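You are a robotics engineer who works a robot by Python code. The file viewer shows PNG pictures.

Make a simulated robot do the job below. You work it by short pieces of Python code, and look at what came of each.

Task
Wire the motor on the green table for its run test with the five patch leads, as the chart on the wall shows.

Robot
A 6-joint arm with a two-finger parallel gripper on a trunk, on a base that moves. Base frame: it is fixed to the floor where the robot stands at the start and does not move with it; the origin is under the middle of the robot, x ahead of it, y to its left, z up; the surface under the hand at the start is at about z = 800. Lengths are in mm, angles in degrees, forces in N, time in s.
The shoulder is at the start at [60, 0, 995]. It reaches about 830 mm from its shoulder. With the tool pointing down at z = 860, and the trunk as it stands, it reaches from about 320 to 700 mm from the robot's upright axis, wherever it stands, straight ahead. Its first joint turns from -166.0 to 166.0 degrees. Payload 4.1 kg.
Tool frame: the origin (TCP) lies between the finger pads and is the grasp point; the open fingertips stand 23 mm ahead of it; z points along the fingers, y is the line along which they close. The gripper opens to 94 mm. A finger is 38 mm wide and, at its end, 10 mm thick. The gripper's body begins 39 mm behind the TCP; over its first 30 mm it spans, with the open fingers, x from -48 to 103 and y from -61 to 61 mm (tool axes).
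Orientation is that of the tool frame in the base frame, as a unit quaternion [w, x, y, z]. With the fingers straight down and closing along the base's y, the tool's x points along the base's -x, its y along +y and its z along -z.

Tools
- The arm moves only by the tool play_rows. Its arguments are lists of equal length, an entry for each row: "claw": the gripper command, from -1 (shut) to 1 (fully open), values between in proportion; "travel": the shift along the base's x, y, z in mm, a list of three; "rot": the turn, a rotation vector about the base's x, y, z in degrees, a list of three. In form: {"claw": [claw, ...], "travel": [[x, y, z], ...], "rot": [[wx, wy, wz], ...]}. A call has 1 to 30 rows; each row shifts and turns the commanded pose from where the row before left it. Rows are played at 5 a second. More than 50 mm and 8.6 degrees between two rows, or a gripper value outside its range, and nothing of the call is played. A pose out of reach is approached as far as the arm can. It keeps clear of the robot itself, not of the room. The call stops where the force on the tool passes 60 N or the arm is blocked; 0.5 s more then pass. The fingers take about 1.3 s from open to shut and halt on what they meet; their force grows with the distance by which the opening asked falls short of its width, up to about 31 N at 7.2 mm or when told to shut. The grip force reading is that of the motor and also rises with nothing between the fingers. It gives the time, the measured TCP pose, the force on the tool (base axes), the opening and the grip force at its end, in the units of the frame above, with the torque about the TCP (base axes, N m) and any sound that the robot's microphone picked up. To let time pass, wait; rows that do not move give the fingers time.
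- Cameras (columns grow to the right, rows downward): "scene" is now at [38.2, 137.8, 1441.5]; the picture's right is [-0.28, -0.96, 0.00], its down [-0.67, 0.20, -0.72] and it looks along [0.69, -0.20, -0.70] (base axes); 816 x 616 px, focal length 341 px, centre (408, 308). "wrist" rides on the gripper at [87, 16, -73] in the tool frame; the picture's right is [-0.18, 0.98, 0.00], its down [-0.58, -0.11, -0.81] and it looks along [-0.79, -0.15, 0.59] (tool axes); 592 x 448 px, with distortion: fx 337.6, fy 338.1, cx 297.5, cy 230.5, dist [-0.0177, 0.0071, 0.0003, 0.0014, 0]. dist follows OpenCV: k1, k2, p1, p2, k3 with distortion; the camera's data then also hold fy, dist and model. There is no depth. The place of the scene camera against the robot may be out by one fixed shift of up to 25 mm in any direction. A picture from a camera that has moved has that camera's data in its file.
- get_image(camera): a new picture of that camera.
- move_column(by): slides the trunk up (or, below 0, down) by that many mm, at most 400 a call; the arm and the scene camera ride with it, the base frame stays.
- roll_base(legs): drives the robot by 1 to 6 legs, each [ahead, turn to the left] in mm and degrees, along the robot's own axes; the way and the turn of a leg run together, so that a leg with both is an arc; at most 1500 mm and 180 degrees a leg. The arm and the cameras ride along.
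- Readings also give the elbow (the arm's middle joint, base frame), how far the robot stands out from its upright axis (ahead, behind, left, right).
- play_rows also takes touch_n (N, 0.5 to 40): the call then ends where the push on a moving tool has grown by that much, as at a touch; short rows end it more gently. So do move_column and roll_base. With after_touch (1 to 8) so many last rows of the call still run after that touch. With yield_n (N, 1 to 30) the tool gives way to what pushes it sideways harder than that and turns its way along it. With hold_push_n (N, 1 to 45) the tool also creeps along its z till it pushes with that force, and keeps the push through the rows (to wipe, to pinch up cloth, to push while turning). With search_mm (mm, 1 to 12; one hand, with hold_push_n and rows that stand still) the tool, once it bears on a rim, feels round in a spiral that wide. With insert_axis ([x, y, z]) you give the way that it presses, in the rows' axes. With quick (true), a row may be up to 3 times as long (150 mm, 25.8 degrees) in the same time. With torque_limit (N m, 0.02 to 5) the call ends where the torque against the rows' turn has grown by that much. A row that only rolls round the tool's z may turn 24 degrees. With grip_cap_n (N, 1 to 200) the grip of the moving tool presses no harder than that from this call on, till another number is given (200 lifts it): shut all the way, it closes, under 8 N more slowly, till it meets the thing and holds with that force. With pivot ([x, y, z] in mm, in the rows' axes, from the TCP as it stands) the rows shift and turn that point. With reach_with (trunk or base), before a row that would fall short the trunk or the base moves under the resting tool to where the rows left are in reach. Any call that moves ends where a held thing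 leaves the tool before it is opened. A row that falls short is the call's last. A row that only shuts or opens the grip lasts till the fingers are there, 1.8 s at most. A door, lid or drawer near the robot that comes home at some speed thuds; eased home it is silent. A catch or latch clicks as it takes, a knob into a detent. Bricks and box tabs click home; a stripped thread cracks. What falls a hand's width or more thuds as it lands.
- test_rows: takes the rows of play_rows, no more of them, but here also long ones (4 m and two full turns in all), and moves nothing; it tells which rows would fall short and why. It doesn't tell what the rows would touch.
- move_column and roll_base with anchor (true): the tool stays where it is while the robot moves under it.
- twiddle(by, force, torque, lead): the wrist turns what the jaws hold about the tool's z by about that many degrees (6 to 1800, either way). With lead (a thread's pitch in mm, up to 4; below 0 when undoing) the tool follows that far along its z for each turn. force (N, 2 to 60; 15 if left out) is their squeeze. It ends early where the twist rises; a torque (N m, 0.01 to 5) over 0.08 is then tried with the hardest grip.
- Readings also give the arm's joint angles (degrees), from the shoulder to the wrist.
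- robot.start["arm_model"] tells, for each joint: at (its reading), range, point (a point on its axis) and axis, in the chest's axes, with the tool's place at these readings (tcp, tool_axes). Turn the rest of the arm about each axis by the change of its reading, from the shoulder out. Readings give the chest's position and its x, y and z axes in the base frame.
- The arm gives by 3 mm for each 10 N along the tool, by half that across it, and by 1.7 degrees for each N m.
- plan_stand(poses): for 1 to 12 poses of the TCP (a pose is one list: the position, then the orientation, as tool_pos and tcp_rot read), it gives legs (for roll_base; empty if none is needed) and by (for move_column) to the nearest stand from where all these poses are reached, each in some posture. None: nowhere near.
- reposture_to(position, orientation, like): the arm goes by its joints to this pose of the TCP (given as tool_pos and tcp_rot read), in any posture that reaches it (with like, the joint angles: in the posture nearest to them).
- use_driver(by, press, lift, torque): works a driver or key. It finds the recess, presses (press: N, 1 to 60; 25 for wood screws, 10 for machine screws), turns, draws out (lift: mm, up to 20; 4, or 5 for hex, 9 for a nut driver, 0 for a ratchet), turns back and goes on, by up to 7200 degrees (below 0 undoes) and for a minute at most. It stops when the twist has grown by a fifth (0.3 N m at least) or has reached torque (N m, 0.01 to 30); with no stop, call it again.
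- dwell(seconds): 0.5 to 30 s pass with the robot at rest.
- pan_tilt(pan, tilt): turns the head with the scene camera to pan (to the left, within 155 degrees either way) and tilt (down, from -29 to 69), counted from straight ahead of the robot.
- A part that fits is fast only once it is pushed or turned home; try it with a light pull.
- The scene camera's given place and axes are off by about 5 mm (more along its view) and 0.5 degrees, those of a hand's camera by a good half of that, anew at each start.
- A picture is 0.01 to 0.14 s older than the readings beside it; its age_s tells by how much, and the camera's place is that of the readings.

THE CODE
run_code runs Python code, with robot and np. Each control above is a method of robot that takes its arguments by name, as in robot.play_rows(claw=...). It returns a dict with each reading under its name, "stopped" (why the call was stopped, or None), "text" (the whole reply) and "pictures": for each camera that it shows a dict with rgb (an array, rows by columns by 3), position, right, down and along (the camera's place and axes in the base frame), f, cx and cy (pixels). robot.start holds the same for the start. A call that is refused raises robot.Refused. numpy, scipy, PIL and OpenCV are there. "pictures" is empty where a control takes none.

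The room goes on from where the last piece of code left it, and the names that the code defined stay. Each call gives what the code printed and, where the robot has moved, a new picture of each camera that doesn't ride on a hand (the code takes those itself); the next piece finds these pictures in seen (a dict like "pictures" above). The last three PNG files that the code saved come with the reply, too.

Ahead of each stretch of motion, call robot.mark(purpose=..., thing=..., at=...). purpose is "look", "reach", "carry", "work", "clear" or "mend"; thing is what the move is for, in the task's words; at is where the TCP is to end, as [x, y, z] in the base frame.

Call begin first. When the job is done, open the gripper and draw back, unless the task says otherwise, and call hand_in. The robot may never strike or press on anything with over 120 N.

Request:
begin()

```text
The code runs in /workdir/runs/start0.
time: 0.0
tool_pos: [426.1, -56.8, 1173.2]
tcp_rot: [0.0, 0.0, 1.0, 0.0]
wrist_force: [-1.0, 0.3, 0.2]
wrist_torque: [0.04, -0.01, 0.02]
opening: 94.2
finger_force: 0.2
joint angles: [8.8, -0.3, 0.0, 89.3, 0.0, 91.1, -8.8]
elbow: [94.1, -5.6, 1306.1]
trunk travel left (down, up): [-425.0, 165.0]
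robot x, y, heading: [3.3, -2.6, -0.2]
stands out: [474.0, 255.0, 273.0, 268.0]
chest position: [-0.4, 1.6, 994.7]
chest axes: [[1.0, 0.0, 0.0], [0.0, 1.0, 0.0], [0.0, 0.0, 1.0]]
head pan, tilt: [-16.3, 44.3]
at 0 s; pictures: scene
```

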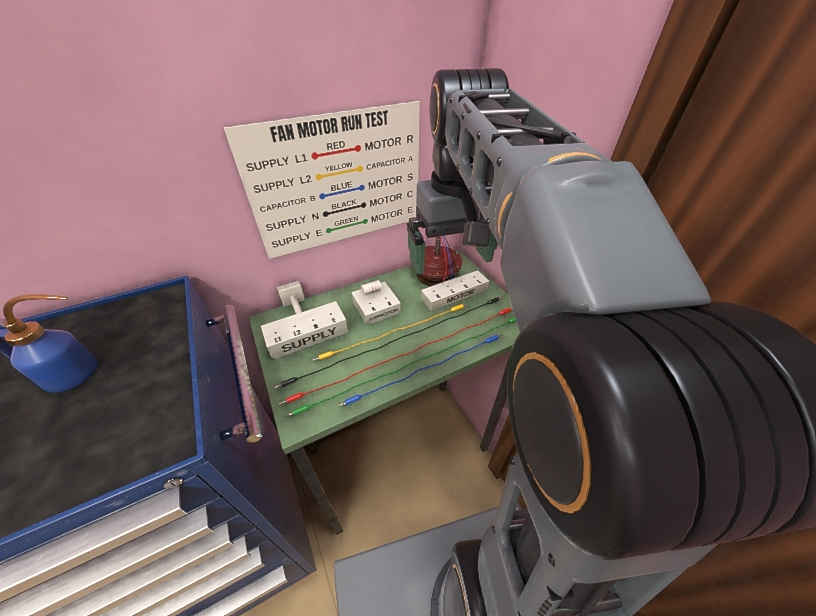

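```python
from PIL import Image
import cv2, json
print({k:v for k,v in robot.start.items() if k not in('pictures','text')})
s=robot.get_image(camera='scene'); w=robot.get_image(camera='wrist')
print(s['text']); print(w['text'])
S0=s['pictures']['scene']; W0=w['pictures']['wrist']
print({k:v for k,v in S0.items() if k!='rgb'}); print({k:v for k,v in W0.items() if k!='rgb'})
def crop(P,box,sc,name):
    im=Image.fromarray(P['rgb']).crop(box); im=im.resize((int(im.width*sc),int(im.height*sc)),Image.LANCZOS); im.save(name)
crop(S0,(240,230,540,460),4,'a.png')
crop(S0,(210,90,440,270),4,'b.png')
crop(W0,(0,0,592,448),2,'c.png')
```

```text
{'stopped': None, 'time': 0.0, 'tool_pos': [426.1, -56.8, 1173.2], 'tcp_rot': [0.0, 0.0, 1.0, 0.0], 'wrist_force': [-1.0, 0.3, 0.2], 'wrist_torque': [0.04, -0.01, 0.02], 'opening': 94.2, 'finger_force': 0.2, 'joint angles': [8.8, -0.3, 0.0, 89.3, 0.0, 91.1, -8.8], 'elbow': [94.1, -5.6, 1306.1], 'trunk travel left (down, up)': [-425.0, 165.0], 'robot x, y, heading': [3.3, -2.6, -0.2], 'stands out': [474.0, 255.0, 273.0, 268.0], 'chest position': [-0.4, 1.6, 994.7], 'chest axes': [[1.0, 0.0, 0.0], [0.0, 1.0, 0.0], [0.0, 0.0, 1.0]], 'head pan, tilt': [-16.3, 44.3], 'arm_model': {'at': [8.78, -0.33, 0.0, 89.26, 0.0, 91.08, -8.77], 'range': [[-164.0, 164.0], [-84.0, 118.0], [0.0, 0.0], [2.0, 147.0], [-164.0, 164.0], [-115.0, 115.0], [-172.0, 172.0]], 'point': [[60.0, 0.0, -160.8], [60.0, 0.0, 0.1], [59.5, 0.0, 93.7], [94.0, -5.3, 312.4], [199.9, -21.7, 350.7], [426.2, -56.6, 355.0], [426.2, -56.6, 285.0]], 'axis': [[0.0, 0.0, -1.0], [0.1526, 0.9883, 0.0], [0.0, 0.0, 0.0], [0.1526, 0.9883, 0.0], [0.9881, -0.1526, 0.0187], [0.1526, 0.9883, 0.0], [-0.0001, 0.0, -1.0]], 'slides': [False, False, False, False, False, False, False], 'tcp': [426.2, -56.6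, 178.0], 'tool_axes': [[-1.0, 0.0001, 0.0001], [0.0001, 1.0, 0.0], [-0.0001, 0.0, -1.0]]}}
taken
taken
{'position': array([  38.2,  137.8, 1441.5]), 'right': array([-0.2799, -0.96  ,  0.    ]), 'down': array([-0.6704,  0.1954, -0.7158]), 'along': array([ 0.6872, -0.2004, -0.6983]), 'f': 340.8, 'cx': 408.0, 'cy': 308.0, 'age_s': 0.036}
{'position': array([ 338.8,  -41.1, 1245.6]), 'right': array([0.1841, 0.9829, 0.0011]), 'down': array([ 0.581 , -0.1097,  0.8065]), 'along': array([ 0.7928, -0.1479, -0.5913]), 'f': 337.6, 'cx': 297.5, 'cy': 230.5, 'fy': 338.1, 'dist': array([-0.0177,  0.0071,  0.0003,  0.0014,  0.    ]), 'model': 'radial', 'age_s': 0.027}
at 0 s; pictures: a.png, b.png, c.png
```

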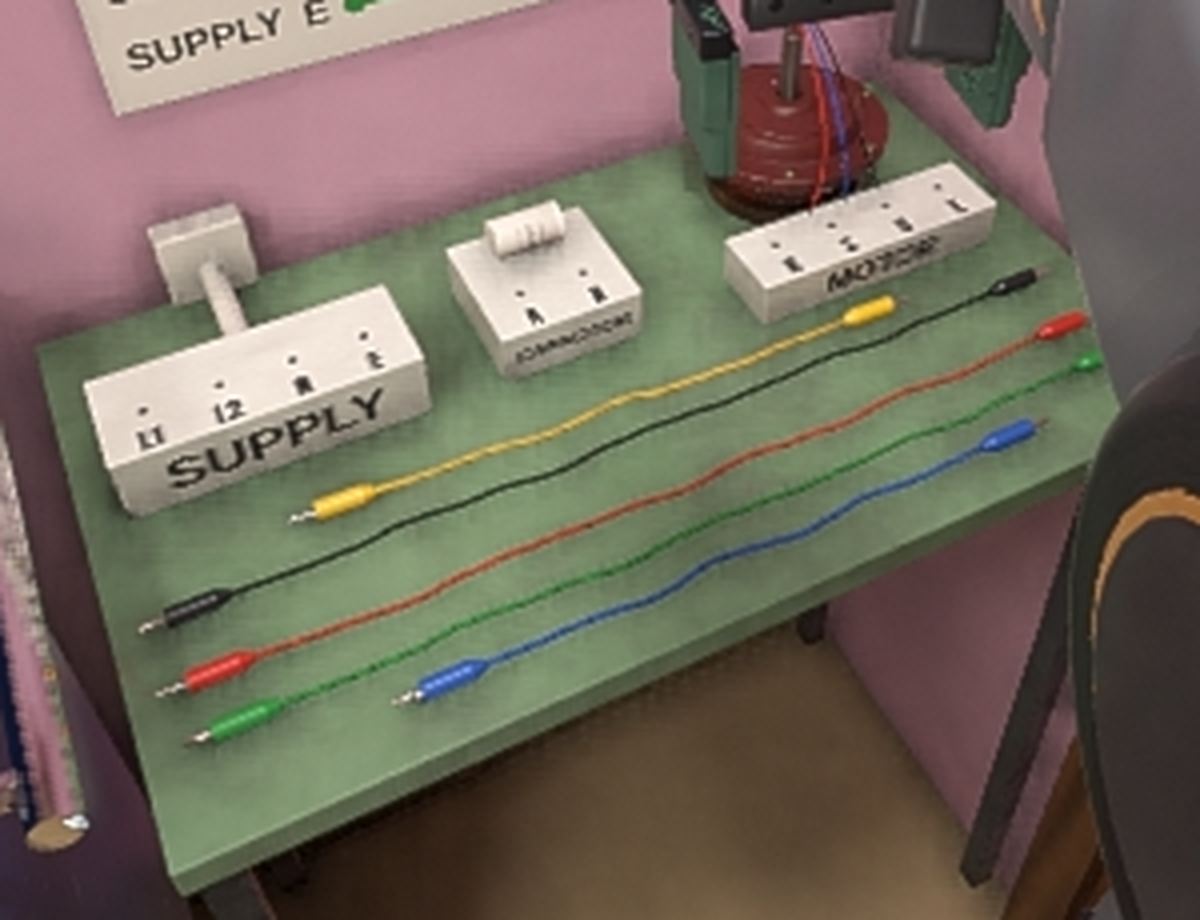

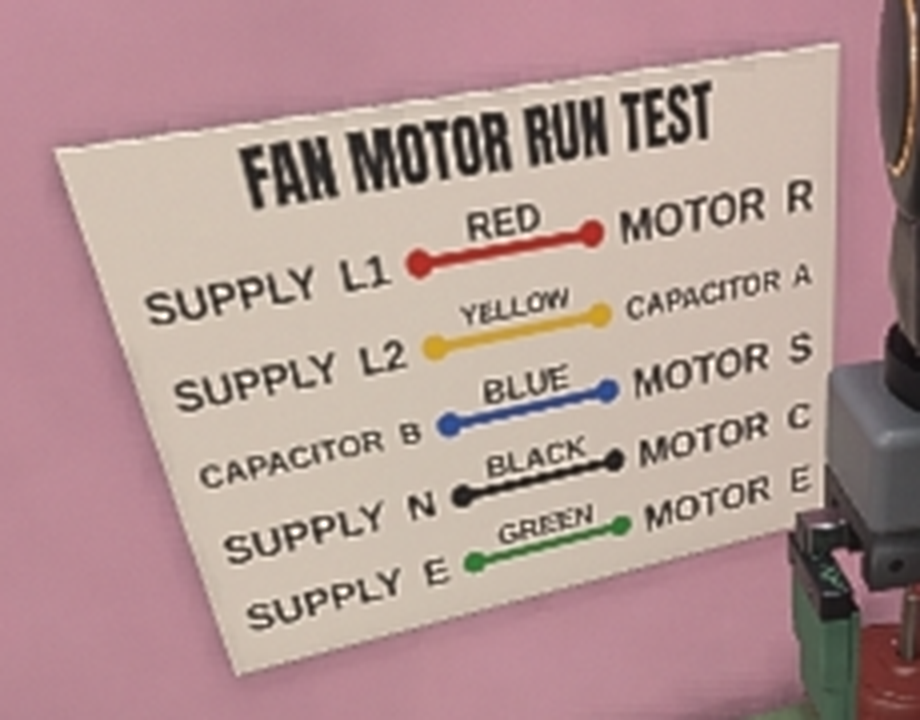

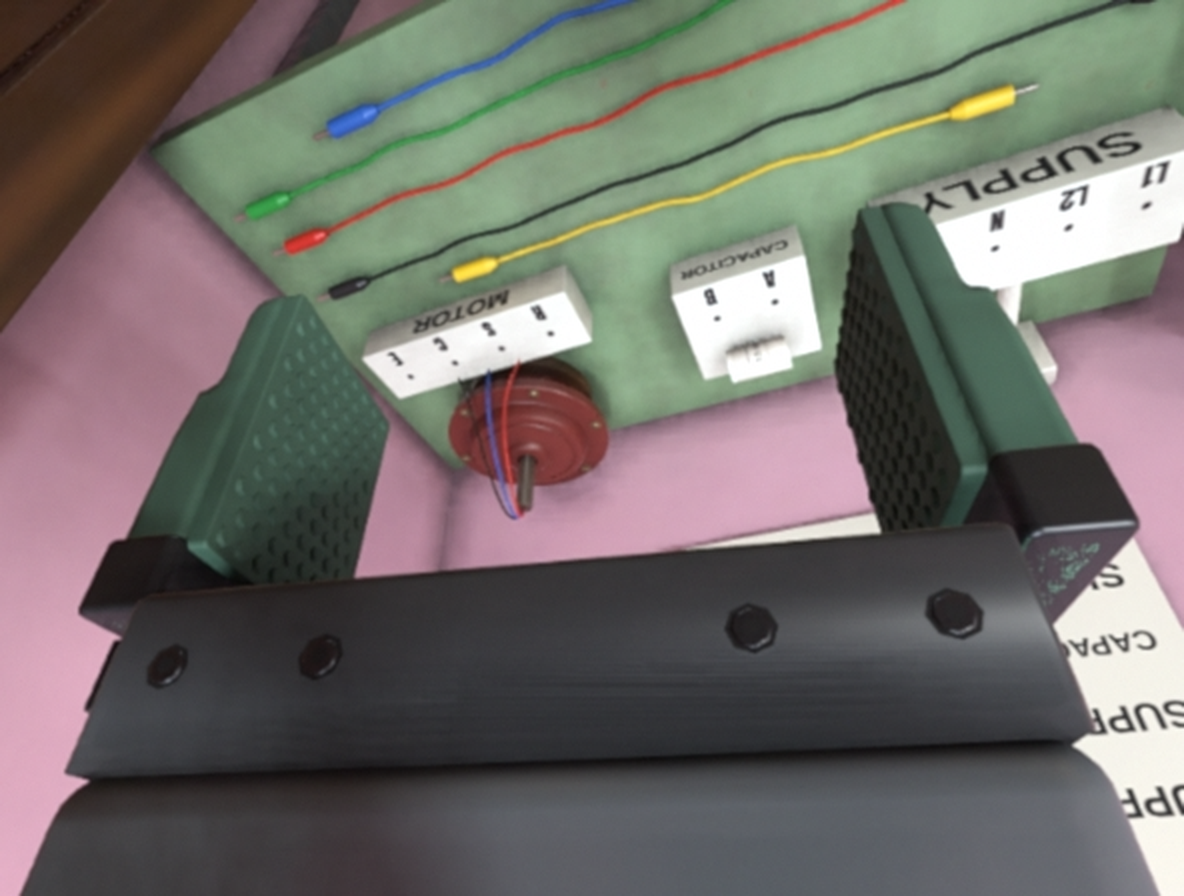

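```python
from scipy.spatial.transform import Rotation as Ro
np.set_printoptions(precision=1,suppress=True,linewidth=150)
def ray(P,uv):
    u,v=uv
    if 'dist' in P:
        K=np.array([[P['f'],0,P['cx']],[0,P['fy'],P['cy']],[0,0,1]])
        x,y=cv2.undistortPoints(np.array([[[u,v]]],float),K,np.array(P['dist']))[0,0]
    else: x,y=(u-P['cx'])/P['f'],(v-P['cy'])/P['f']
    d=x*np.array(P['right'])+y*np.array(P['down'])+np.array(P['along'])
    return np.array(P['position'],float),d/np.linalg.norm(d)
def proj(P,X):
    d=np.array(X,float)-P['position']; c=np.array([d@P['right'],d@P['down'],d@P['along']])
    if 'dist' in P:
        K=np.array([[P['f'],0,P['cx']],[0,P['fy'],P['cy']],[0,0,1]])
        return cv2.projectPoints(c[None],np.zeros(3),np.zeros(3),K,np.array(P['dist']))[0][0,0]
    return np.array([P['cx']+P['f']*c[0]/c[2],P['cy']+P['f']*c[1]/c[2]])
def onz(P,uv,z):
    o,d=ray(P,uv); return o+d*(z-o[2])/d[2]
def tri(obs):
    A=np.zeros((3,3));b=np.zeros(3);rs=[]
    for P,uv in obs:
        o,d=ray(P,uv);M=np.eye(3)-np.outer(d,d);A+=M;b+=M@o;rs.append((o,M))
    X=np.linalg.solve(A,b); return X,np.array([np.linalg.norm(M@(X-o)) for o,M in rs])
sc=lambda u,v:(240+u/4-.5,230+v/4-.5)
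wr=lambda u,v:(u/2-.5,v/2-.5)
pts={'L1':((143,411),(1147,205)),'L2':((219,385),(1069,227)),'N':((293,360),(995,248)),'A':((520,294),(774,301)),'B':((583,273),(717,318)),
'R':((776,245),(550,333)),'S':((832,226),(501,348)),'C':((885,206),(455,362)),'Em':((938,187),(410,376)),
'yL':((342,501),(985,101)),'yR':((870,310),(472,270)),'kR':((1014,282),(347,289)),'rR':((1060,326),(303,241)),'bR':((1010,435),(350,121)),
'capFL':((497,343),(797,226)),'capFR':((641,293),(671,293)),'motFL':((764,321),(566,268)),'tabBR':((880,85),(458,470))}
for k,(a,b) in pts.items():
    X,e=tri([(S0,sc(*a)),(W0,wr(*b))]);print(k,X,e)
for k,a in {'tabFL':(172,877),'tabBL':(37,347),'tabF':(1085,468),'yLtip':(291,520),'yL':(342,501),'kL':(194,610),'kLtip':(140,630),'rL':(217,671),'rLtip':(158,694),'gL':(242,722),'gLtip':(186,744),'bL':(449,681),'bLtip':(394,703),'yR':(870,310),'kR':(1014,282),'rR':(1060,326),'gR':(1092,360),'bR':(1010,435)}.items():
    print(k,onz(S0,sc(*a),805))
for k,a in {'yL':(985,101),'yLtip':(1037,88),'yLback':(950,114),'yR':(472,270),'kR':(347,289),'rR':(303,241),'gR':(265,206),'bR':(350,121),'tabFR':(150,150),'tabBR':(458,470)}.items():
    print(k,onz(W0,wr(*a),805))
```

```text
L1 [688.1 301.1 800. ] [6.6 6.6]
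L2 [701.4 254.5 795.9] [6.4 6.4]
N [715.6 207.  791.1] [6.3 6.3]
A [777.3  43.7 750.1] [4.8 4.8]
B [799.2  -8.8 738.4] [4.9 4.9]
R [ 857.6 -191.9  667.2] [0.5 0.5]
S [ 908.1 -267.8  627.6] [1.4 1.4]
C [ 944.4 -341.5  604.4] [4.8 4.8]
Em [ 948.9 -401.6  613. ] [8.6 8.6]
yL [623.3 192.1 743.5] [3.2 3.2]
yR [ 771.5 -251.8  651.2] [5.8 5.8]
kR [ 735.9 -363.5  692.5] [11.1 11.1]
rR [ 652.4 -354.3  726.7] [12.4 12.4]
bR [ 565.3 -268.7  721.6] [9.3 9.3]
capFL [704.4  65.8 761.5] [8. 8.]
capFR [775.4 -49.5 724.6] [2. 2.]
motFL [ 778.2 -154.8  660.3] [0.3 0.3]
tabBR [1269.6 -473.   518.3] [13.1 13.1]
tabFL [367.  287.5 805. ]
tabBL [751.3 362.8 805. ]
tabF [ 468.8 -244.3  805. ]
yLtip [562.7 215.8 805. ]
yL [568.3 185.9 805. ]
kL [515.5 272.  805. ]
kLtip [510.6 300.5 805. ]
rL [473.3 261.8 805. ]
rLtip [468. 292. 805.]
gL [439.4 251.  805. ]
gLtip [434.9 278.9 805. ]
bL [433.2 145.4 805. ]
bLtip [428.5 174.9 805. ]
yR [ 631.5 -172.1  805. ]
kR [ 629.5 -277.3  805. ]
rR [ 582.1 -287.2  805. ]
gR [ 548.1 -292.3  805. ]
bR [ 505.  -212.8  805. ]
yL [591.3 165.6 805. ]
yLtip [588.6 195.7 805. ]
yLback [596.  145.4 805. ]
yR [ 657.2 -200.9  805. ]
kR [ 656. -308.  805.]
rR [ 606.8 -319.4  805. ]
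gR [ 573.9 -331.1  805. ]
bR [ 528.  -240.6  805. ]
tabFR [ 520.2 -384.1  805. ]
tabBR [ 915.7 -306.4  805. ]
at 0 s; pictures: none, as the robot has not moved
```

```python
crop(S0,(180,260,560,616),3,'a.png')
crop(S0,(390,150,530,300),7,'b.png')
crop(W0,(440,20,560,80),10,'c.png')
for k,(uv,z) in {'cartfoot':((316,570),60),'legFL':((338,532),0),'legFR':((487,452),0),'legBR':((443,390),0),'curtain':((490,468),0),'baseFL':((335,560),250),'baseFL2':((335,560),150),'cartTopFR':((203,457),950),'cartTopBR':((188,277),950),'cartTopFR':((203,457),950),'handle':((253,437),920),'handleB':((230,307),920)}.items():
    print(k,onz(S0,uv,z))
for z in (900,950,1000,1050): print(z,onz(S0,(203,457),z),onz(S0,(188,277),z))
for z in (0,50,100,150): print(z,onz(S0,(316,570),z))
```

```text
cartfoot [311.9 369.   60. ]
legFL [413.2 292.2   0. ]
legFR [ 526.6 -352.5    0. ]
legBR [ 861.4 -279.4    0. ]
curtain [ 463.4 -335.5    0. ]
baseFL [282.2 283.1 250. ]
baseFL2 [302.7 295.3 150. ]
cartTopFR [311.6 362.6 950. ]
cartTopBR [759.2 449.5 950. ]
handle [339.9 304.7 920. ]
handleB [663.9 362.8 920. ]
900 [339.4 385.5 900. ] [832.6 481.2 900. ]
950 [311.6 362.6 950. ] [759.2 449.5 950. ]
1000 [ 283.8  339.7 1000. ] [ 685.9  417.8 1000. ]
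1050 [ 256.   316.9 1050. ] [ 612.5  386.1 1050. ]
0 [323.8 379.1   0. ]
50 [313.9 370.7  50. ]
100 [304.  362.3 100. ]
150 [294.1 354.  150. ]
at 0 s; pictures: a.png, b.png, c.png
```

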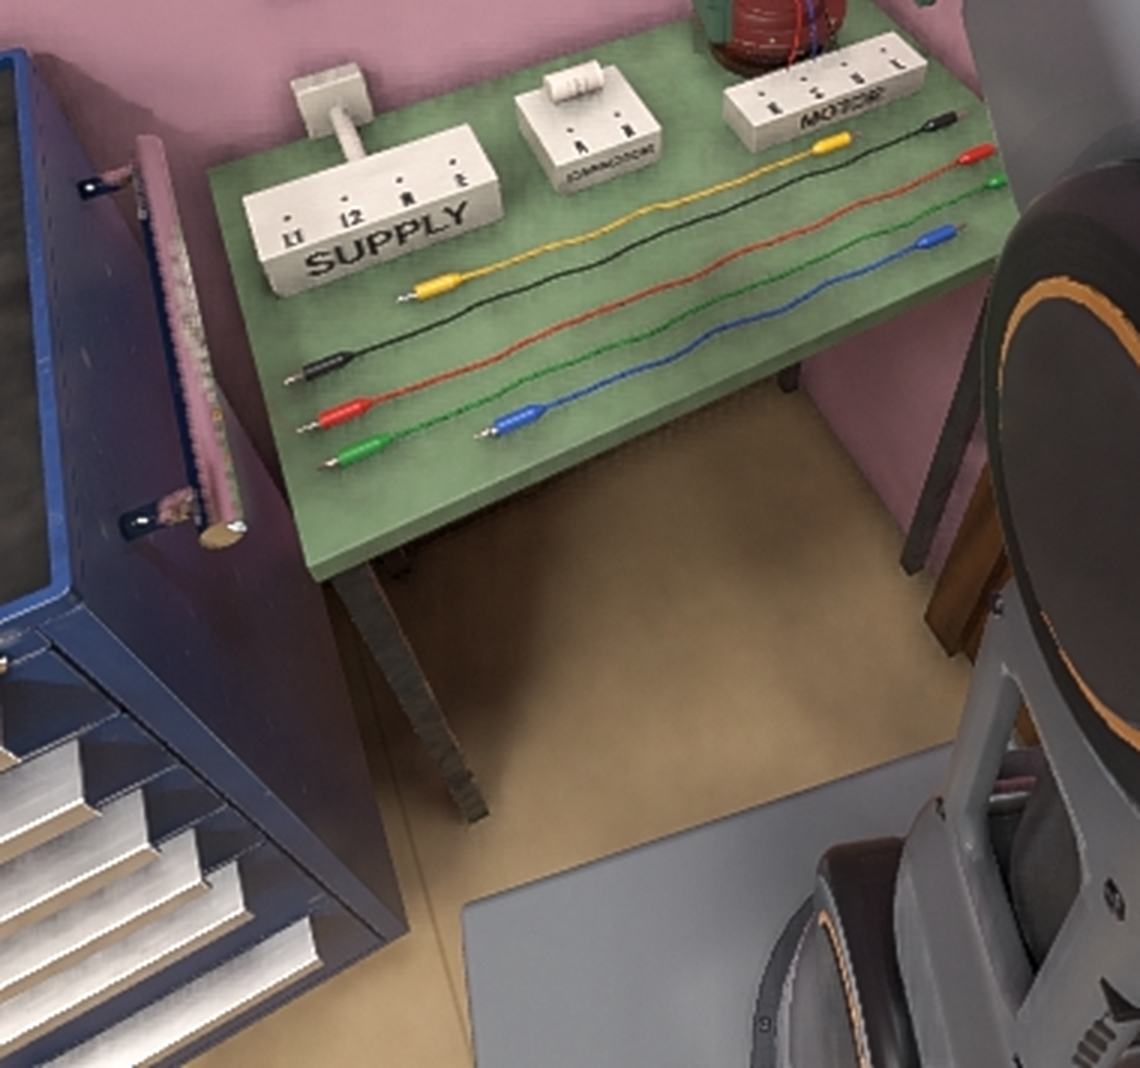

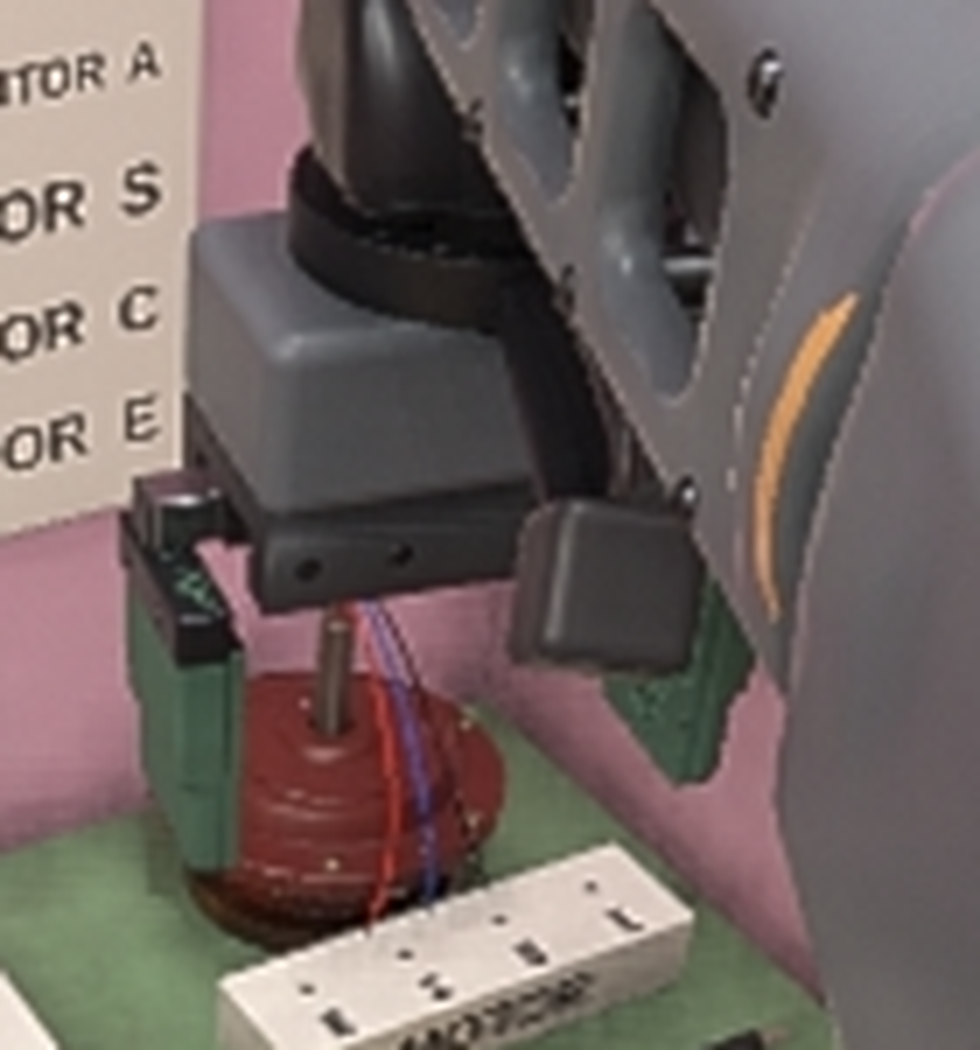

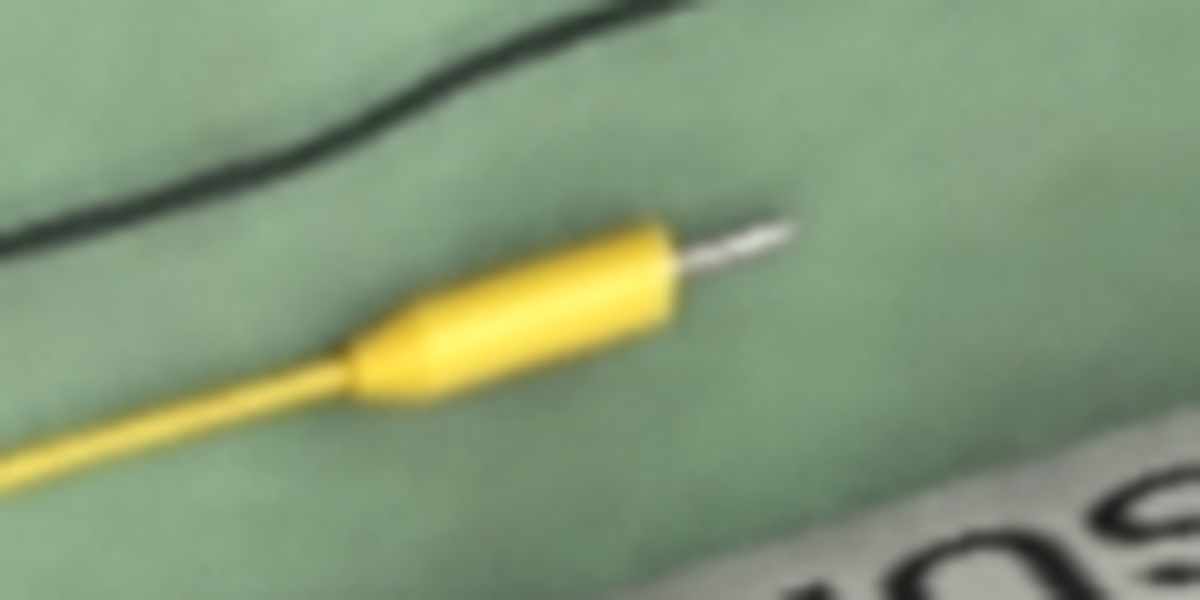

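```python
from scipy.optimize import least_squares
AM=robot.start['arm_model']
JI=[0,1,3,4,5,6]
def fk(q,chest):
    R=np.eye(3);t=np.zeros(3);pts=[]
    for k,i in enumerate(JI):
        a=np.array(AM['axis'][i]);a=a/np.linalg.norm(a);p=np.array(AM['point'][i])
        pts.append(R@p+t+chest)
        Ri=Ro.from_rotvec(a*np.radians(q[k]-AM['at'][i])).as_matrix()
        t=t+R@(p-Ri@p);R=R@Ri
    return R@np.array(AM['tcp'])+t+chest,R@np.array(AM['tool_axes']).T,pts
Q0=np.array([AM['at'][i] for i in JI])
def ik(p,R,chest,q0=Q0):
    def f(q):
        pp,RR,_=fk(q,chest);return np.r_[pp-p,300*Ro.from_matrix(RR@R.T).as_rotvec()]
    r=least_squares(f,q0);return r.x,np.linalg.norm(r.fun)
def Rpick(az,b):
    # pin points horizontally at azimuth az; tool z leans b deg from vertical toward the pin
    p=np.array([np.cos(np.radians(az)),np.sin(np.radians(az)),0]);Z=np.array([0,0,1.]);s,c=np.sin(np.radians(b)),np.cos(np.radians(b))
    z=s*p-c*Z;x=c*p+s*Z;return np.c_[x,np.cross(z,x),z]
def Rins(az,b):
    # pin down; tool z points to azimuth az, b deg under the horizontal
    f=np.array([np.cos(np.radians(az)),np.sin(np.radians(az)),0]);Z=np.array([0,0,1.]);s,c=np.sin(np.radians(b)),np.cos(np.radians(b))
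    z=c*f-s*Z;x=-s*f-c*Z;return np.c_[x,np.cross(z,x),z]
for k in ['L1','L2','N','A','B','R','S','C','Em']:
    print(k,onz(W0,wr(*pts[k][1]),835),onz(S0,sc(*pts[k][0]),835))
for k,(a,b) in {'cap':((797,226),(794,224)),}.items(): pass
for k,a in {'motTopFL':(572,278),'motTopFR':(363,354),'motTopBL':(592,338),'motTopBR':(400,396),'capTopFL':(801,252),'capTopFR':(672,294),'supTopFL':(1170,150),'supTopBL':(1180,240)}.items(): print(k,onz(W0,wr(*a),835))
for k,a in {'motBotFL':(566,268),'motBotFR':(367,335),'capBotFL':(797,226),'capBotFR':(672,266),'supBotFR':(870,198),'supBotFL':(1170,110)}.items(): print(k,onz(W0,wr(*a),800))
for dx in (0,60,90):
  for cz in (995,930):
    ch=np.array([dx,1.6,cz]);print('--',dx,cz)
    for n,p,R in [('Em',(740,-290,868),Rins(11,55)),('Em-10',(740,-290,868),Rins(-10,55)),('L1',(640,250,875),Rins(11,55)),('A',(680,20,868),Rins(11,55)),('gL',(460,215,830),Rpick(101,55)),('kR',(656,-290,830),Rpick(-79,55)),('bR',(528,-220,830),Rpick(-79,55))]:
        q,e=ik(np.array(p,float),R,ch);print(n,q,round(e,1))
```

```text
L1 [668.1 279.  835. ] [644.1 289.5 835. ]
L2 [677.1 233.  835. ] [653.  245.2 835. ]
N [686.3 186.8 835. ] [661.8 200.3 835. ]
A [707.2  31.  835. ] [680.7  54.2 835. ]
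B [716.5 -13.3 835. ] [688.9  10.4 835. ]
R [ 707.5 -148.   835. ] [ 679.6 -120.6  835. ]
S [ 716.2 -192.3  835. ] [ 687.4 -163.8  835. ]
C [ 724.7 -235.9  835. ] [ 697.1 -206.7  835. ]
Em [ 733.7 -280.8  835. ] [ 706.  -250.6  835. ]
motTopFL [ 656.6 -118.6  835. ]
motTopFR [ 700.9 -309.3  835. ]
motTopBL [ 719.3 -115.3  835. ]
motTopBR [ 756.6 -300.3  835. ]
capTopFL [664.5  49.2 835. ]
capTopFR [685.7 -46.3 835. ]
supTopFL [627.8 275.4 835. ]
supTopBL [703.1 315.2 835. ]
motBotFL [ 673.1 -127.8  800. ]
motBotFR [ 710.6 -317.9  800. ]
capBotFL [667.6  52.6 800. ]
capBotFR [687. -44. 800.]
supBotFR [653.2 103.9 800. ]
supBotFL [622.3 289.  800. ]
-- 0 995
Em [ 28.2  81.9  12.8  24.9  58.9 -47. ] 5.0
Em-10 [ 25.3  70.7  34.1  13.1  41.9 -22.4] 0.0
L1 [-25.5  43.8  83.5 -24.5  20.3  35.1] 0.0
A [  0.1  42.6  87.1  22.2  17.  -30.4] 0.0
gL [ -9.4  41.4 108.6  69.5  60.9  34.9] 0.0
kR [ 14.7  63.4  63.1 -71.3  51.2 -68.4] 0.0
bR [ 10.2  43.  105.3 -86.2  49.9 -39.9] 0.0
-- 0 930
Em [ 28.2  76.3  12.8  23.7  63.6 -44.4] 9.3
Em-10 [ 25.3  67.8  28.6  11.4  50.1 -20. ] 0.0
L1 [-25.5  38.   81.4 -18.   27.7  28. ] 0.0
A [  0.1  36.5  85.3  15.4  24.5 -23.2] 0.0
gL [ -9.4  32.3 109.7  65.6  64.   43.2] 0.0
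kR [ 14.7  56.3  64.5 -67.2  53.2 -75.1] 0.0
bR [ 10.2  34.1 106.4 -79.8  50.9 -49.9] 0.0
-- 60 995
Em [ 30.9  59.   56.4  34.5  42.5 -63.1] 0.0
Em-10 [ 27.8  54.8  64.4  21.3  28.8 -33.6] 0.0
L1 [-28.6  35.6  98.4 -39.6  15.8  53.1] 0.0
A [  0.1  33.8 103.1  36.7  10.7 -45.4] 0.0
gL [-11.   35.5 121.8  74.8  58.1  27.1] 0.0
kR [ 16.4  53.5  83.2 -80.7  47.5 -55.7] 0.0
bR [ 11.8  36.8 118.7 -93.9  49.2 -30.3] 0.0
-- 60 930
Em [ 30.9  54.3  53.7  30.6  48.7 -57.6] 0.0
Em-10 [ 27.8  49.7  62.1  17.4  35.8 -29. ] 0.0
L1 [-28.6  29.   96.4 -26.3  23.1  39. ] 0.0
A [  0.1  26.8 101.4  20.4  18.5 -28.6] 0.0
gL [-11.   25.  122.9  69.6  61.   37.4] 0.0
kR [ 16.4  45.9  84.4 -75.   48.9 -64.2] 0.0
bR [ 11.8  26.7 119.9 -86.1  49.2 -42.2] 0.0
-- 90 995
Em [ 32.4  53.3  67.2  38.5  39.2 -69.4] 0.0
Em-10 [ 29.2  49.6  74.2  26.4  25.1 -40.1] 0.0
L1 [-30.4  31.9 104.9 -49.   14.6  64.2] 0.0
A [  0.1  29.8 110.3  49.7   8.3 -58.5] 0.0
gL [-11.9  32.9 127.9  77.8  56.9  23.2] 0.0
kR [ 17.3  49.5  91.5 -85.3  46.3 -50. ] 0.0
bR [ 12.7  34.1 125.  -97.8  49.2 -25.6] 0.0
-- 90 930
Em [ 32.4  48.1  65.   33.7  45.2 -62.9] 0.0
Em-10 [ 29.2  44.1  72.1  20.8  32.  -33.8] 0.0
L1 [-30.4  24.9 102.9 -31.2  21.6  45.4] 0.0
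A [  0.1  22.2 108.6  23.6  16.  -31.9] 0.0
gL [-11.9  21.5 129.1  71.7  59.6  34.7] 0.0
kR [ 17.3  41.5  92.6 -78.9  47.3 -59.4] 0.0
bR [ 12.7  23.2 126.1 -89.3  48.6 -38.5] 0.0
at 0 s; pictures: none, as the robot has not moved
```

```python
from scipy.spatial.transform import Slerp
ST={'r':robot.start}
def q2R(q): return Ro.from_quat([q[1],q[2],q[3],q[0]]).as_matrix()
def pose(): return np.array(ST['r']['tool_pos'],float),q2R(ST['r']['tcp_rot'])
CL={'c':1.0}
def op2c(o): return float(np.clip(o/94*2-1,-1,1))
def mkrows(wps,step=40,ang=7.5,start=None,ease=True):
    # wps: list of (pos,R,claw); smooth path through them
    p0,R0=start if start else pose()
    P=[p0]+[np.array(w[0],float) for w in wps];Rs=[R0]+[w[1] for w in wps];C=[CL['c']]+[w[2] for w in wps]
    cost=[max(np.linalg.norm(P[i+1]-P[i])/step,np.degrees(Ro.from_matrix(Rs[i+1]@Rs[i].T).magnitude())/ang,1e-3) for i in range(len(wps))]
    T=np.r_[0,np.cumsum(cost)]
    n=max(1,int(np.ceil(T[-1])))
    w=np.ones(n)
    if ease and n>=3: w=np.r_[.5,np.ones(n-1),.5]
    t=np.r_[0,np.cumsum(w)]/w.sum()*T[-1];t[-1]=T[-1]
    from scipy.interpolate import PchipInterpolator
    pp=PchipInterpolator(T,np.array(P))(t) if len(wps)>1 else np.array([P[0]+(P[1]-P[0])*x/T[-1] for x in t])
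    rr=Slerp(T,Ro.from_matrix(Rs))(np.clip(t,0,T[-1]));cc=np.interp(t,T,C)
    tr=np.diff(pp,axis=0);ro=[(rr[i+1]*rr[i].inv()).as_rotvec(degrees=True) for i in range(len(t)-1)]
    return dict(claw=[float(c) for c in cc[1:]],travel=tr.tolist(),rot=[r.tolist() for r in ro])
def brief(r):
    print('t',r['time'],'stop',r['stopped'],'pos',r['tool_pos'],'F',r['wrist_force'],'T',r['wrist_torque'],'open',r['opening'],'gf',r['finger_force'],'q',r['joint angles'])
def play(rows,**kw):
    n=len(rows['claw'])
    for i in range(0,n,30):
        r=robot.play_rows(**{k:v[i:i+30] for k,v in rows.items()},**kw);ST['r']=r;CL['c']=rows['claw'][min(i+30,n)-1]
        if r['stopped']: break
    brief(r);return r
def go(wps,step=40,ang=7.5,**kw):
    r=play(mkrows(wps,step,ang),**kw);p,R=pose()
    print('  err',p-np.array(wps[-1][0]),Ro.from_matrix(R@wps[-1][1].T).as_rotvec(degrees=True));return r
PICS={}
def snap(name,save=None,sc=2):
    P=robot.get_image(camera='wrist')['pictures']['wrist'];P['tp'],P['tR']=pose();PICS[name]=P
    if save: crop(P,(0,0,592,448),sc,save)
    return P
W0['tp'],W0['tR']=pose();PICS['w0']=W0
Rh=Rpick(101,55)
Rm=Slerp([0,1],Ro.from_matrix([pose()[1],Rh]))(0.6).as_matrix()
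rows=mkrows([((520,60,1060),Rm,op2c(55))]);print(len(rows['claw']),robot.test_rows(**rows)['text'])
robot.mark(purpose='reach',thing='yellow lead, left plug',at=[590,145,930])
r=go([((520,60,1060),Rm,op2c(55))]);print(r['text'])
snap('w1','a.png')
r=go([((588,140,930),Rh,op2c(26))])
snap('w2','b.png')
```

```text
9 every row is in reach
t 2.6 stop None pos [520.4, 60.6, 1058.5] F [0.3, -0.2, 0.3] T [0.03, 0.0, 0.04] open 59.9 gf 0.0 q [3.2, 26.9, 0.0, 78.2, 29.2, 94.1, 39.1]
  err [ 0.4  0.6 -1.5] [-0.   0.3 -0.3]
time: 2.6
tool_pos: [520.4, 60.6, 1058.5]
tcp_rot: [-0.232, 0.367, 0.881, 0.189]
wrist_force: [0.3, -0.2, 0.3]
wrist_torque: [0.03, 0.0, 0.04]
opening: 59.9
finger_force: 0.0
joint angles: [3.2, 26.9, 0.0, 78.2, 29.2, 94.1, 39.1]
elbow: [233.4, -10.8, 1256.7]
joints allow a turn about the tool's z of: [130.0, -210.0]
trunk travel left (down, up): [-425.0, 165.0]
robot x, y, heading: [3.3, -2.6, -0.2]
stands out: [619.0, 255.0, 273.0, 268.0]
chest position: [-0.4, 1.6, 994.7]
chest axes: [[1.0, 0.0, 0.0], [0.0, 1.0, 0.0], [0.0, 0.0, 1.0]]
head pan, tilt: [-16.3, 44.3]
t 4.3 stop None pos [588.9, 138.1, 929.5] F [-0.6, 0.6, 0.1] T [-0.01, -0.01, -0.02] open 25.8 gf 0.0 q [0.4, 47.0, 0.0, 75.4, 54.5, 80.1, 56.6]
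  err [ 0.9 -1.9 -0.5] [-0.  -0.4  0.2]
at 4 s; pictures: scene, a.png, b.png
```

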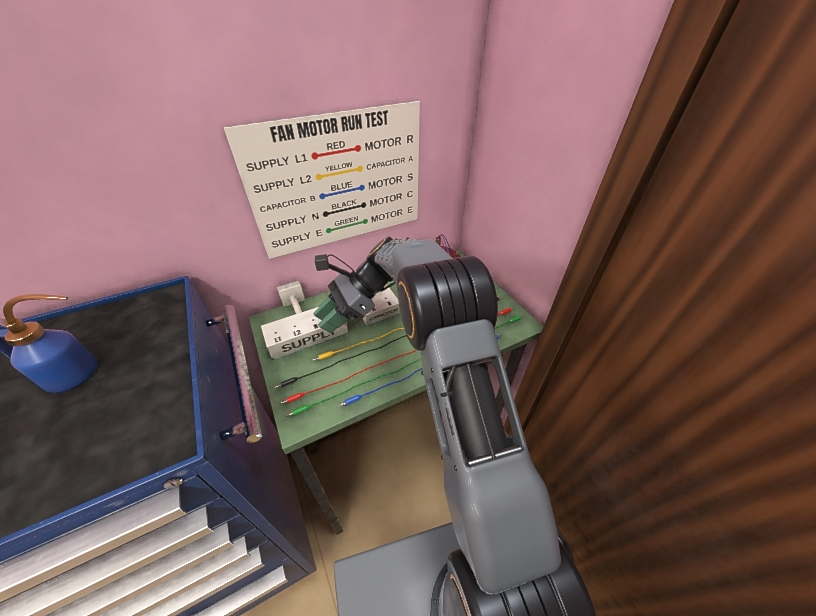

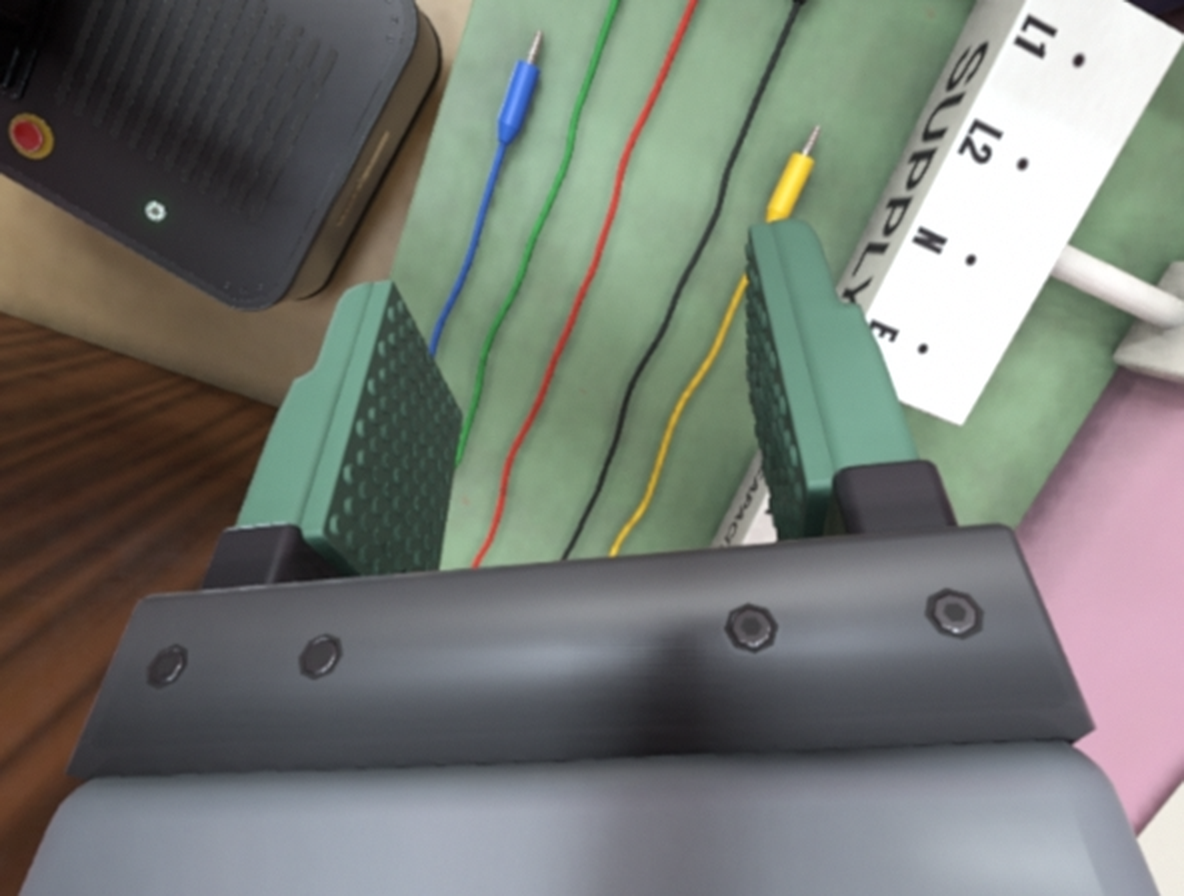

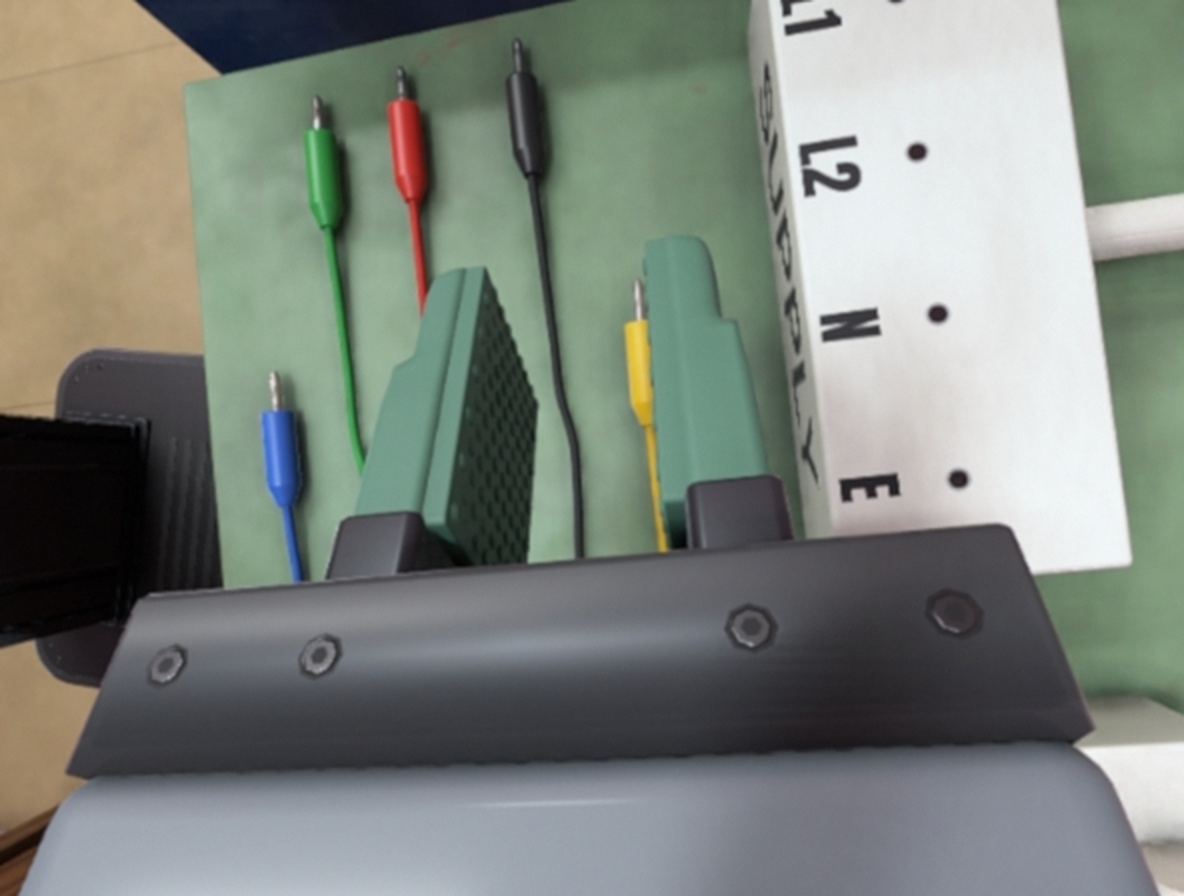

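```python
def blob(P,uv,r=6):
    g=P['rgb'].astype(float).mean(2);u,v=uv
    for _ in range(3):
        iu,iv=int(round(u)),int(round(v));y0,x0=max(iv-r,0),max(iu-r,0);w=g[y0:iv+r+1,x0:iu+r+1]
        bg=np.percentile(w,70);m=np.clip(bg-w-0.25*(bg-w.min()),0,None);yy,xx=np.mgrid[:w.shape[0],:w.shape[1]]
        u,v=x0+(m*xx).sum()/m.sum(),y0+(m*yy).sum()/m.sum()
    return (u,v)
def toolcam(P):
    Q=dict(P);R=P['tR'];Q['position']=R.T@(P['position']-P['tp'])
    for k in('right','down','along'):Q[k]=R.T@P[k]
    return Q
for n in PICS:
    Q=toolcam(PICS[n]);print(n,Q['position'],[np.round(Q[k],4).tolist() for k in('right','down','along')])
OBS={}
def add(pt,name,uv,bl=0):
    uv=wr(*uv)
    if bl: uv=blob(PICS[name],uv,bl)
    OBS.setdefault(pt,{})[name]=uv
for k in ['L1','L2','N','A','B','R','S','C','Em']: add(k,'w0',pts[k][1],4)
for k,uv in {'L1':(1078,61),'L2':(1022,163),'N':(971,260),'Es':(923,349)}.items(): add(k,'w1',uv,6)
for k,uv in {'L2':(917,152),'N':(937,314),'Es':(959,480)}.items(): add(k,'w2',uv,9)
add('yLtip','w0',(1039,86));add('yLtip','w1',(818,125));add('yLtip','w2',(638,280))
add('bLtip','w1',(539,32));add('bLtip','w2',(274,372))
add('bLback','w1',(504,146));add('bLback','w2',(288,508))
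add('yLback','w0',(950,115));add('yLback','w2',(648,428))
for k,o in OBS.items():
    if len(o)>1: print(k,*tri([(PICS[n],uv) for n,uv in o.items()]))
T=toolcam(PICS['w2'])
def shifted(dy): Q=dict(T);Q['position']=T['position']-np.array([0,dy,0]);return Q
ops=[94.2,59.9,25.8]
for nm,sg,uvs in [('Lnear',-1,[(301,295),(391,281),(486,268)]),('Lfar',-1,[(389,426),(462,412),(538,400)]),('Lbase',-1,[(205,570),(322,552),(443,538)]),('Rnear',1,[(860,210),(750,229),(644,243)])]:
    print(nm,*tri([(shifted(sg*o/2),wr(*uv)) for o,uv in zip(ops,uvs)]))
for uv in [(140,600),(1012,524)]: print(onz(T,wr(*uv),-39))
crop(PICS['w2'],(180,100,400,300),6,'a.png')
```

```text
w0 [ 87.3  15.7 -72.4] [[-0.1841, 0.9829, -0.0011], [-0.581, -0.1097, -0.8065], [-0.7928, -0.1479, 0.5913]]
w1 [ 87.8  17.2 -73.4] [[-0.1845, 0.9828, 0.0007], [-0.5799, -0.1082, -0.8074], [-0.7936, -0.1494, 0.5899]]
w2 [ 87.7  18.5 -72.5] [[-0.1833, 0.983, 0.0008], [-0.5824, -0.108, -0.8057], [-0.792, -0.1483, 0.5923]]
L1 [646.6 259.1 861.8] [1. 1.]
L2 [658.2 219.7 857.6] [1.9 1.2 1.6]
N [668.3 177.7 854.9] [2.5 1.1 2.2]
Es [680.6 136.4 845.3] [0.9 0.9]
yLtip [582.9 195.3 810.4] [2.3 1.9 1.8]
bLtip [445.5 155.3 805. ] [1.4 1.4]
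bLback [456.9 104.  805.6] [1.3 1.3]
yLback [592.1 144.6 811.4] [2. 2.]
Lnear [20.1 -0.4 21.7] [0.2 0.1 0.3]
Lfar [-16.3  -0.5  22.5] [0.9 0.2 0.7]
Lbase [ 17.5  -1.4 -29.9] [0.7 0.2 0.5]
Rnear [19.3  0.8 22.1] [0.1 0.2 0.2]
[ 25.9 -47.6 -39. ]
[ 25.9  47.5 -39. ]
at 4 s; pictures: a.png
```

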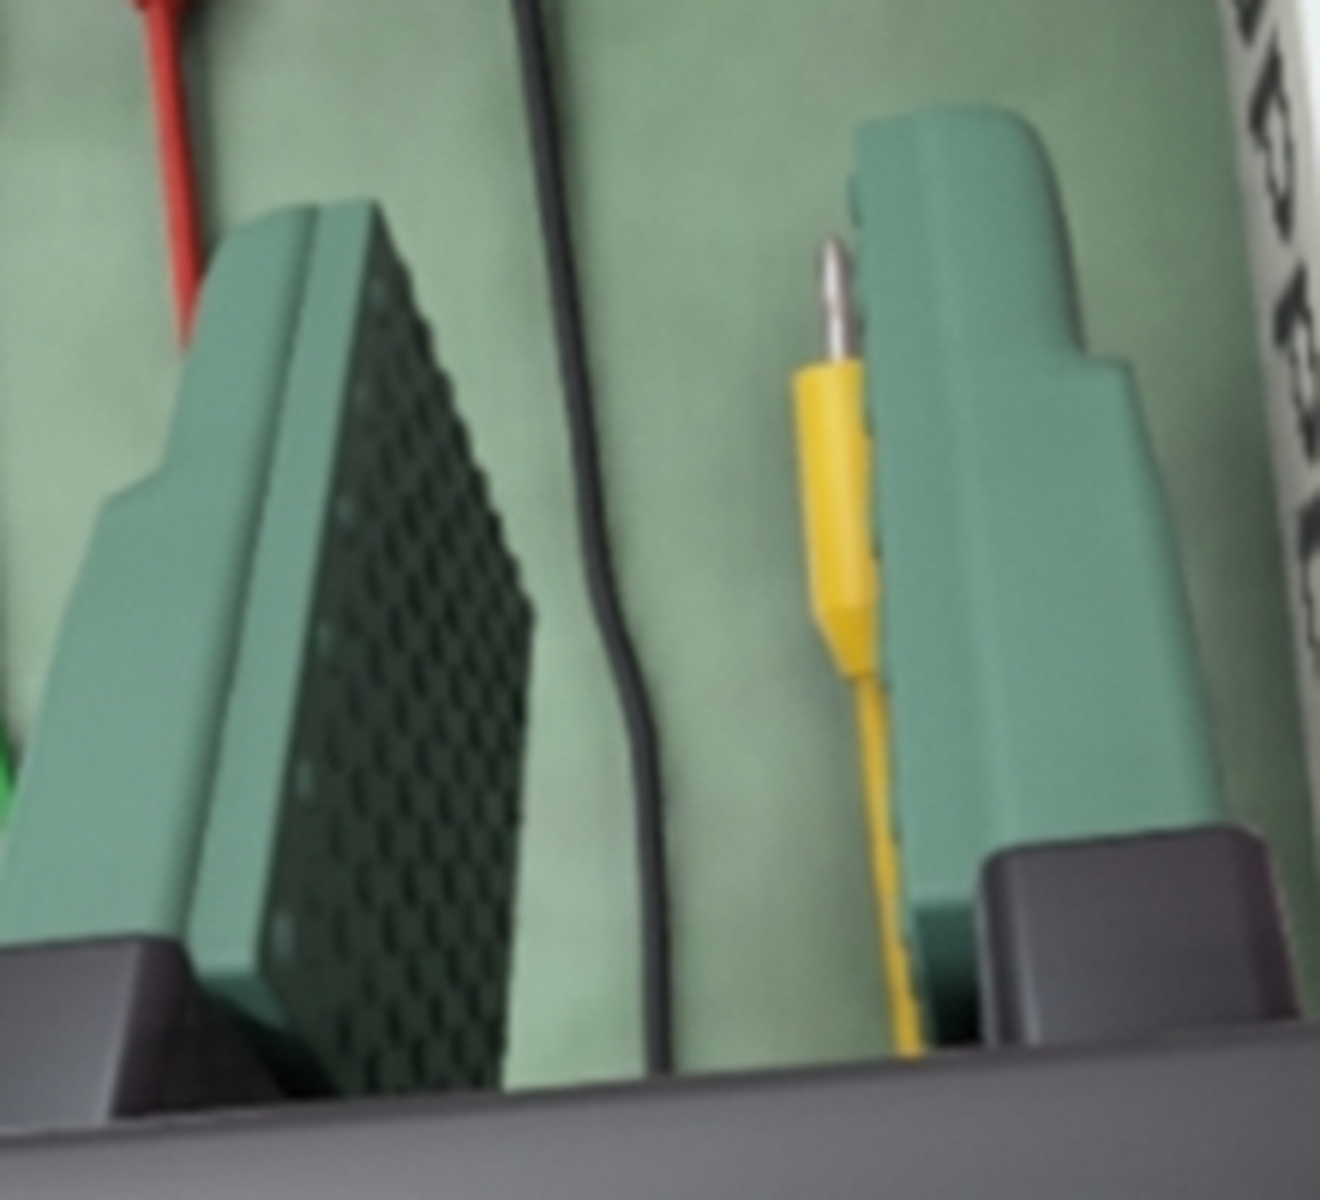

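```python
g=robot.get_image(camera='wrist');print(g.keys());print(g['pictures']['wrist']['position'],PICS['w2']['position'])
for n in PICS: print(n,PICS[n]['position'],PICS[n]['tp'],PICS[n]['age_s'])
for q in ([8.8,-0.3,89.3,0,91.1,-8.8],[3.2,26.9,78.2,29.2,94.1,39.1],[0.4,47,75.4,54.5,80.1,56.6]):
    print(fk(q,np.array([0,0,995.]))[0])
S1=seen['scene'];print(S1['position'],S1['along'])
crop(S1,(260,230,440,430),6,'a.png')
```

```text
dict_keys(['stopped', 'text', 'taken', 'pictures'])
[ 607.9  132.9 1043.1] [ 607.9  132.9 1043.1]
w0 [ 338.8  -41.1 1245.6] [ 426.1  -56.8 1173.2] 0.027
w1 [ 498.1   84.1 1169.6] [ 520.4   60.6 1058.5] 0.03
w2 [ 607.9  132.9 1043.1] [588.9 138.1 929.5] 0.032
[ 426.1  -56.7 1172.6]
[ 520.    60.5 1058.9]
[589.3 138.2 929.8]
[  38.2  137.8 1441.5] [ 0.7 -0.2 -0.7]
at 4 s; pictures: a.png
```

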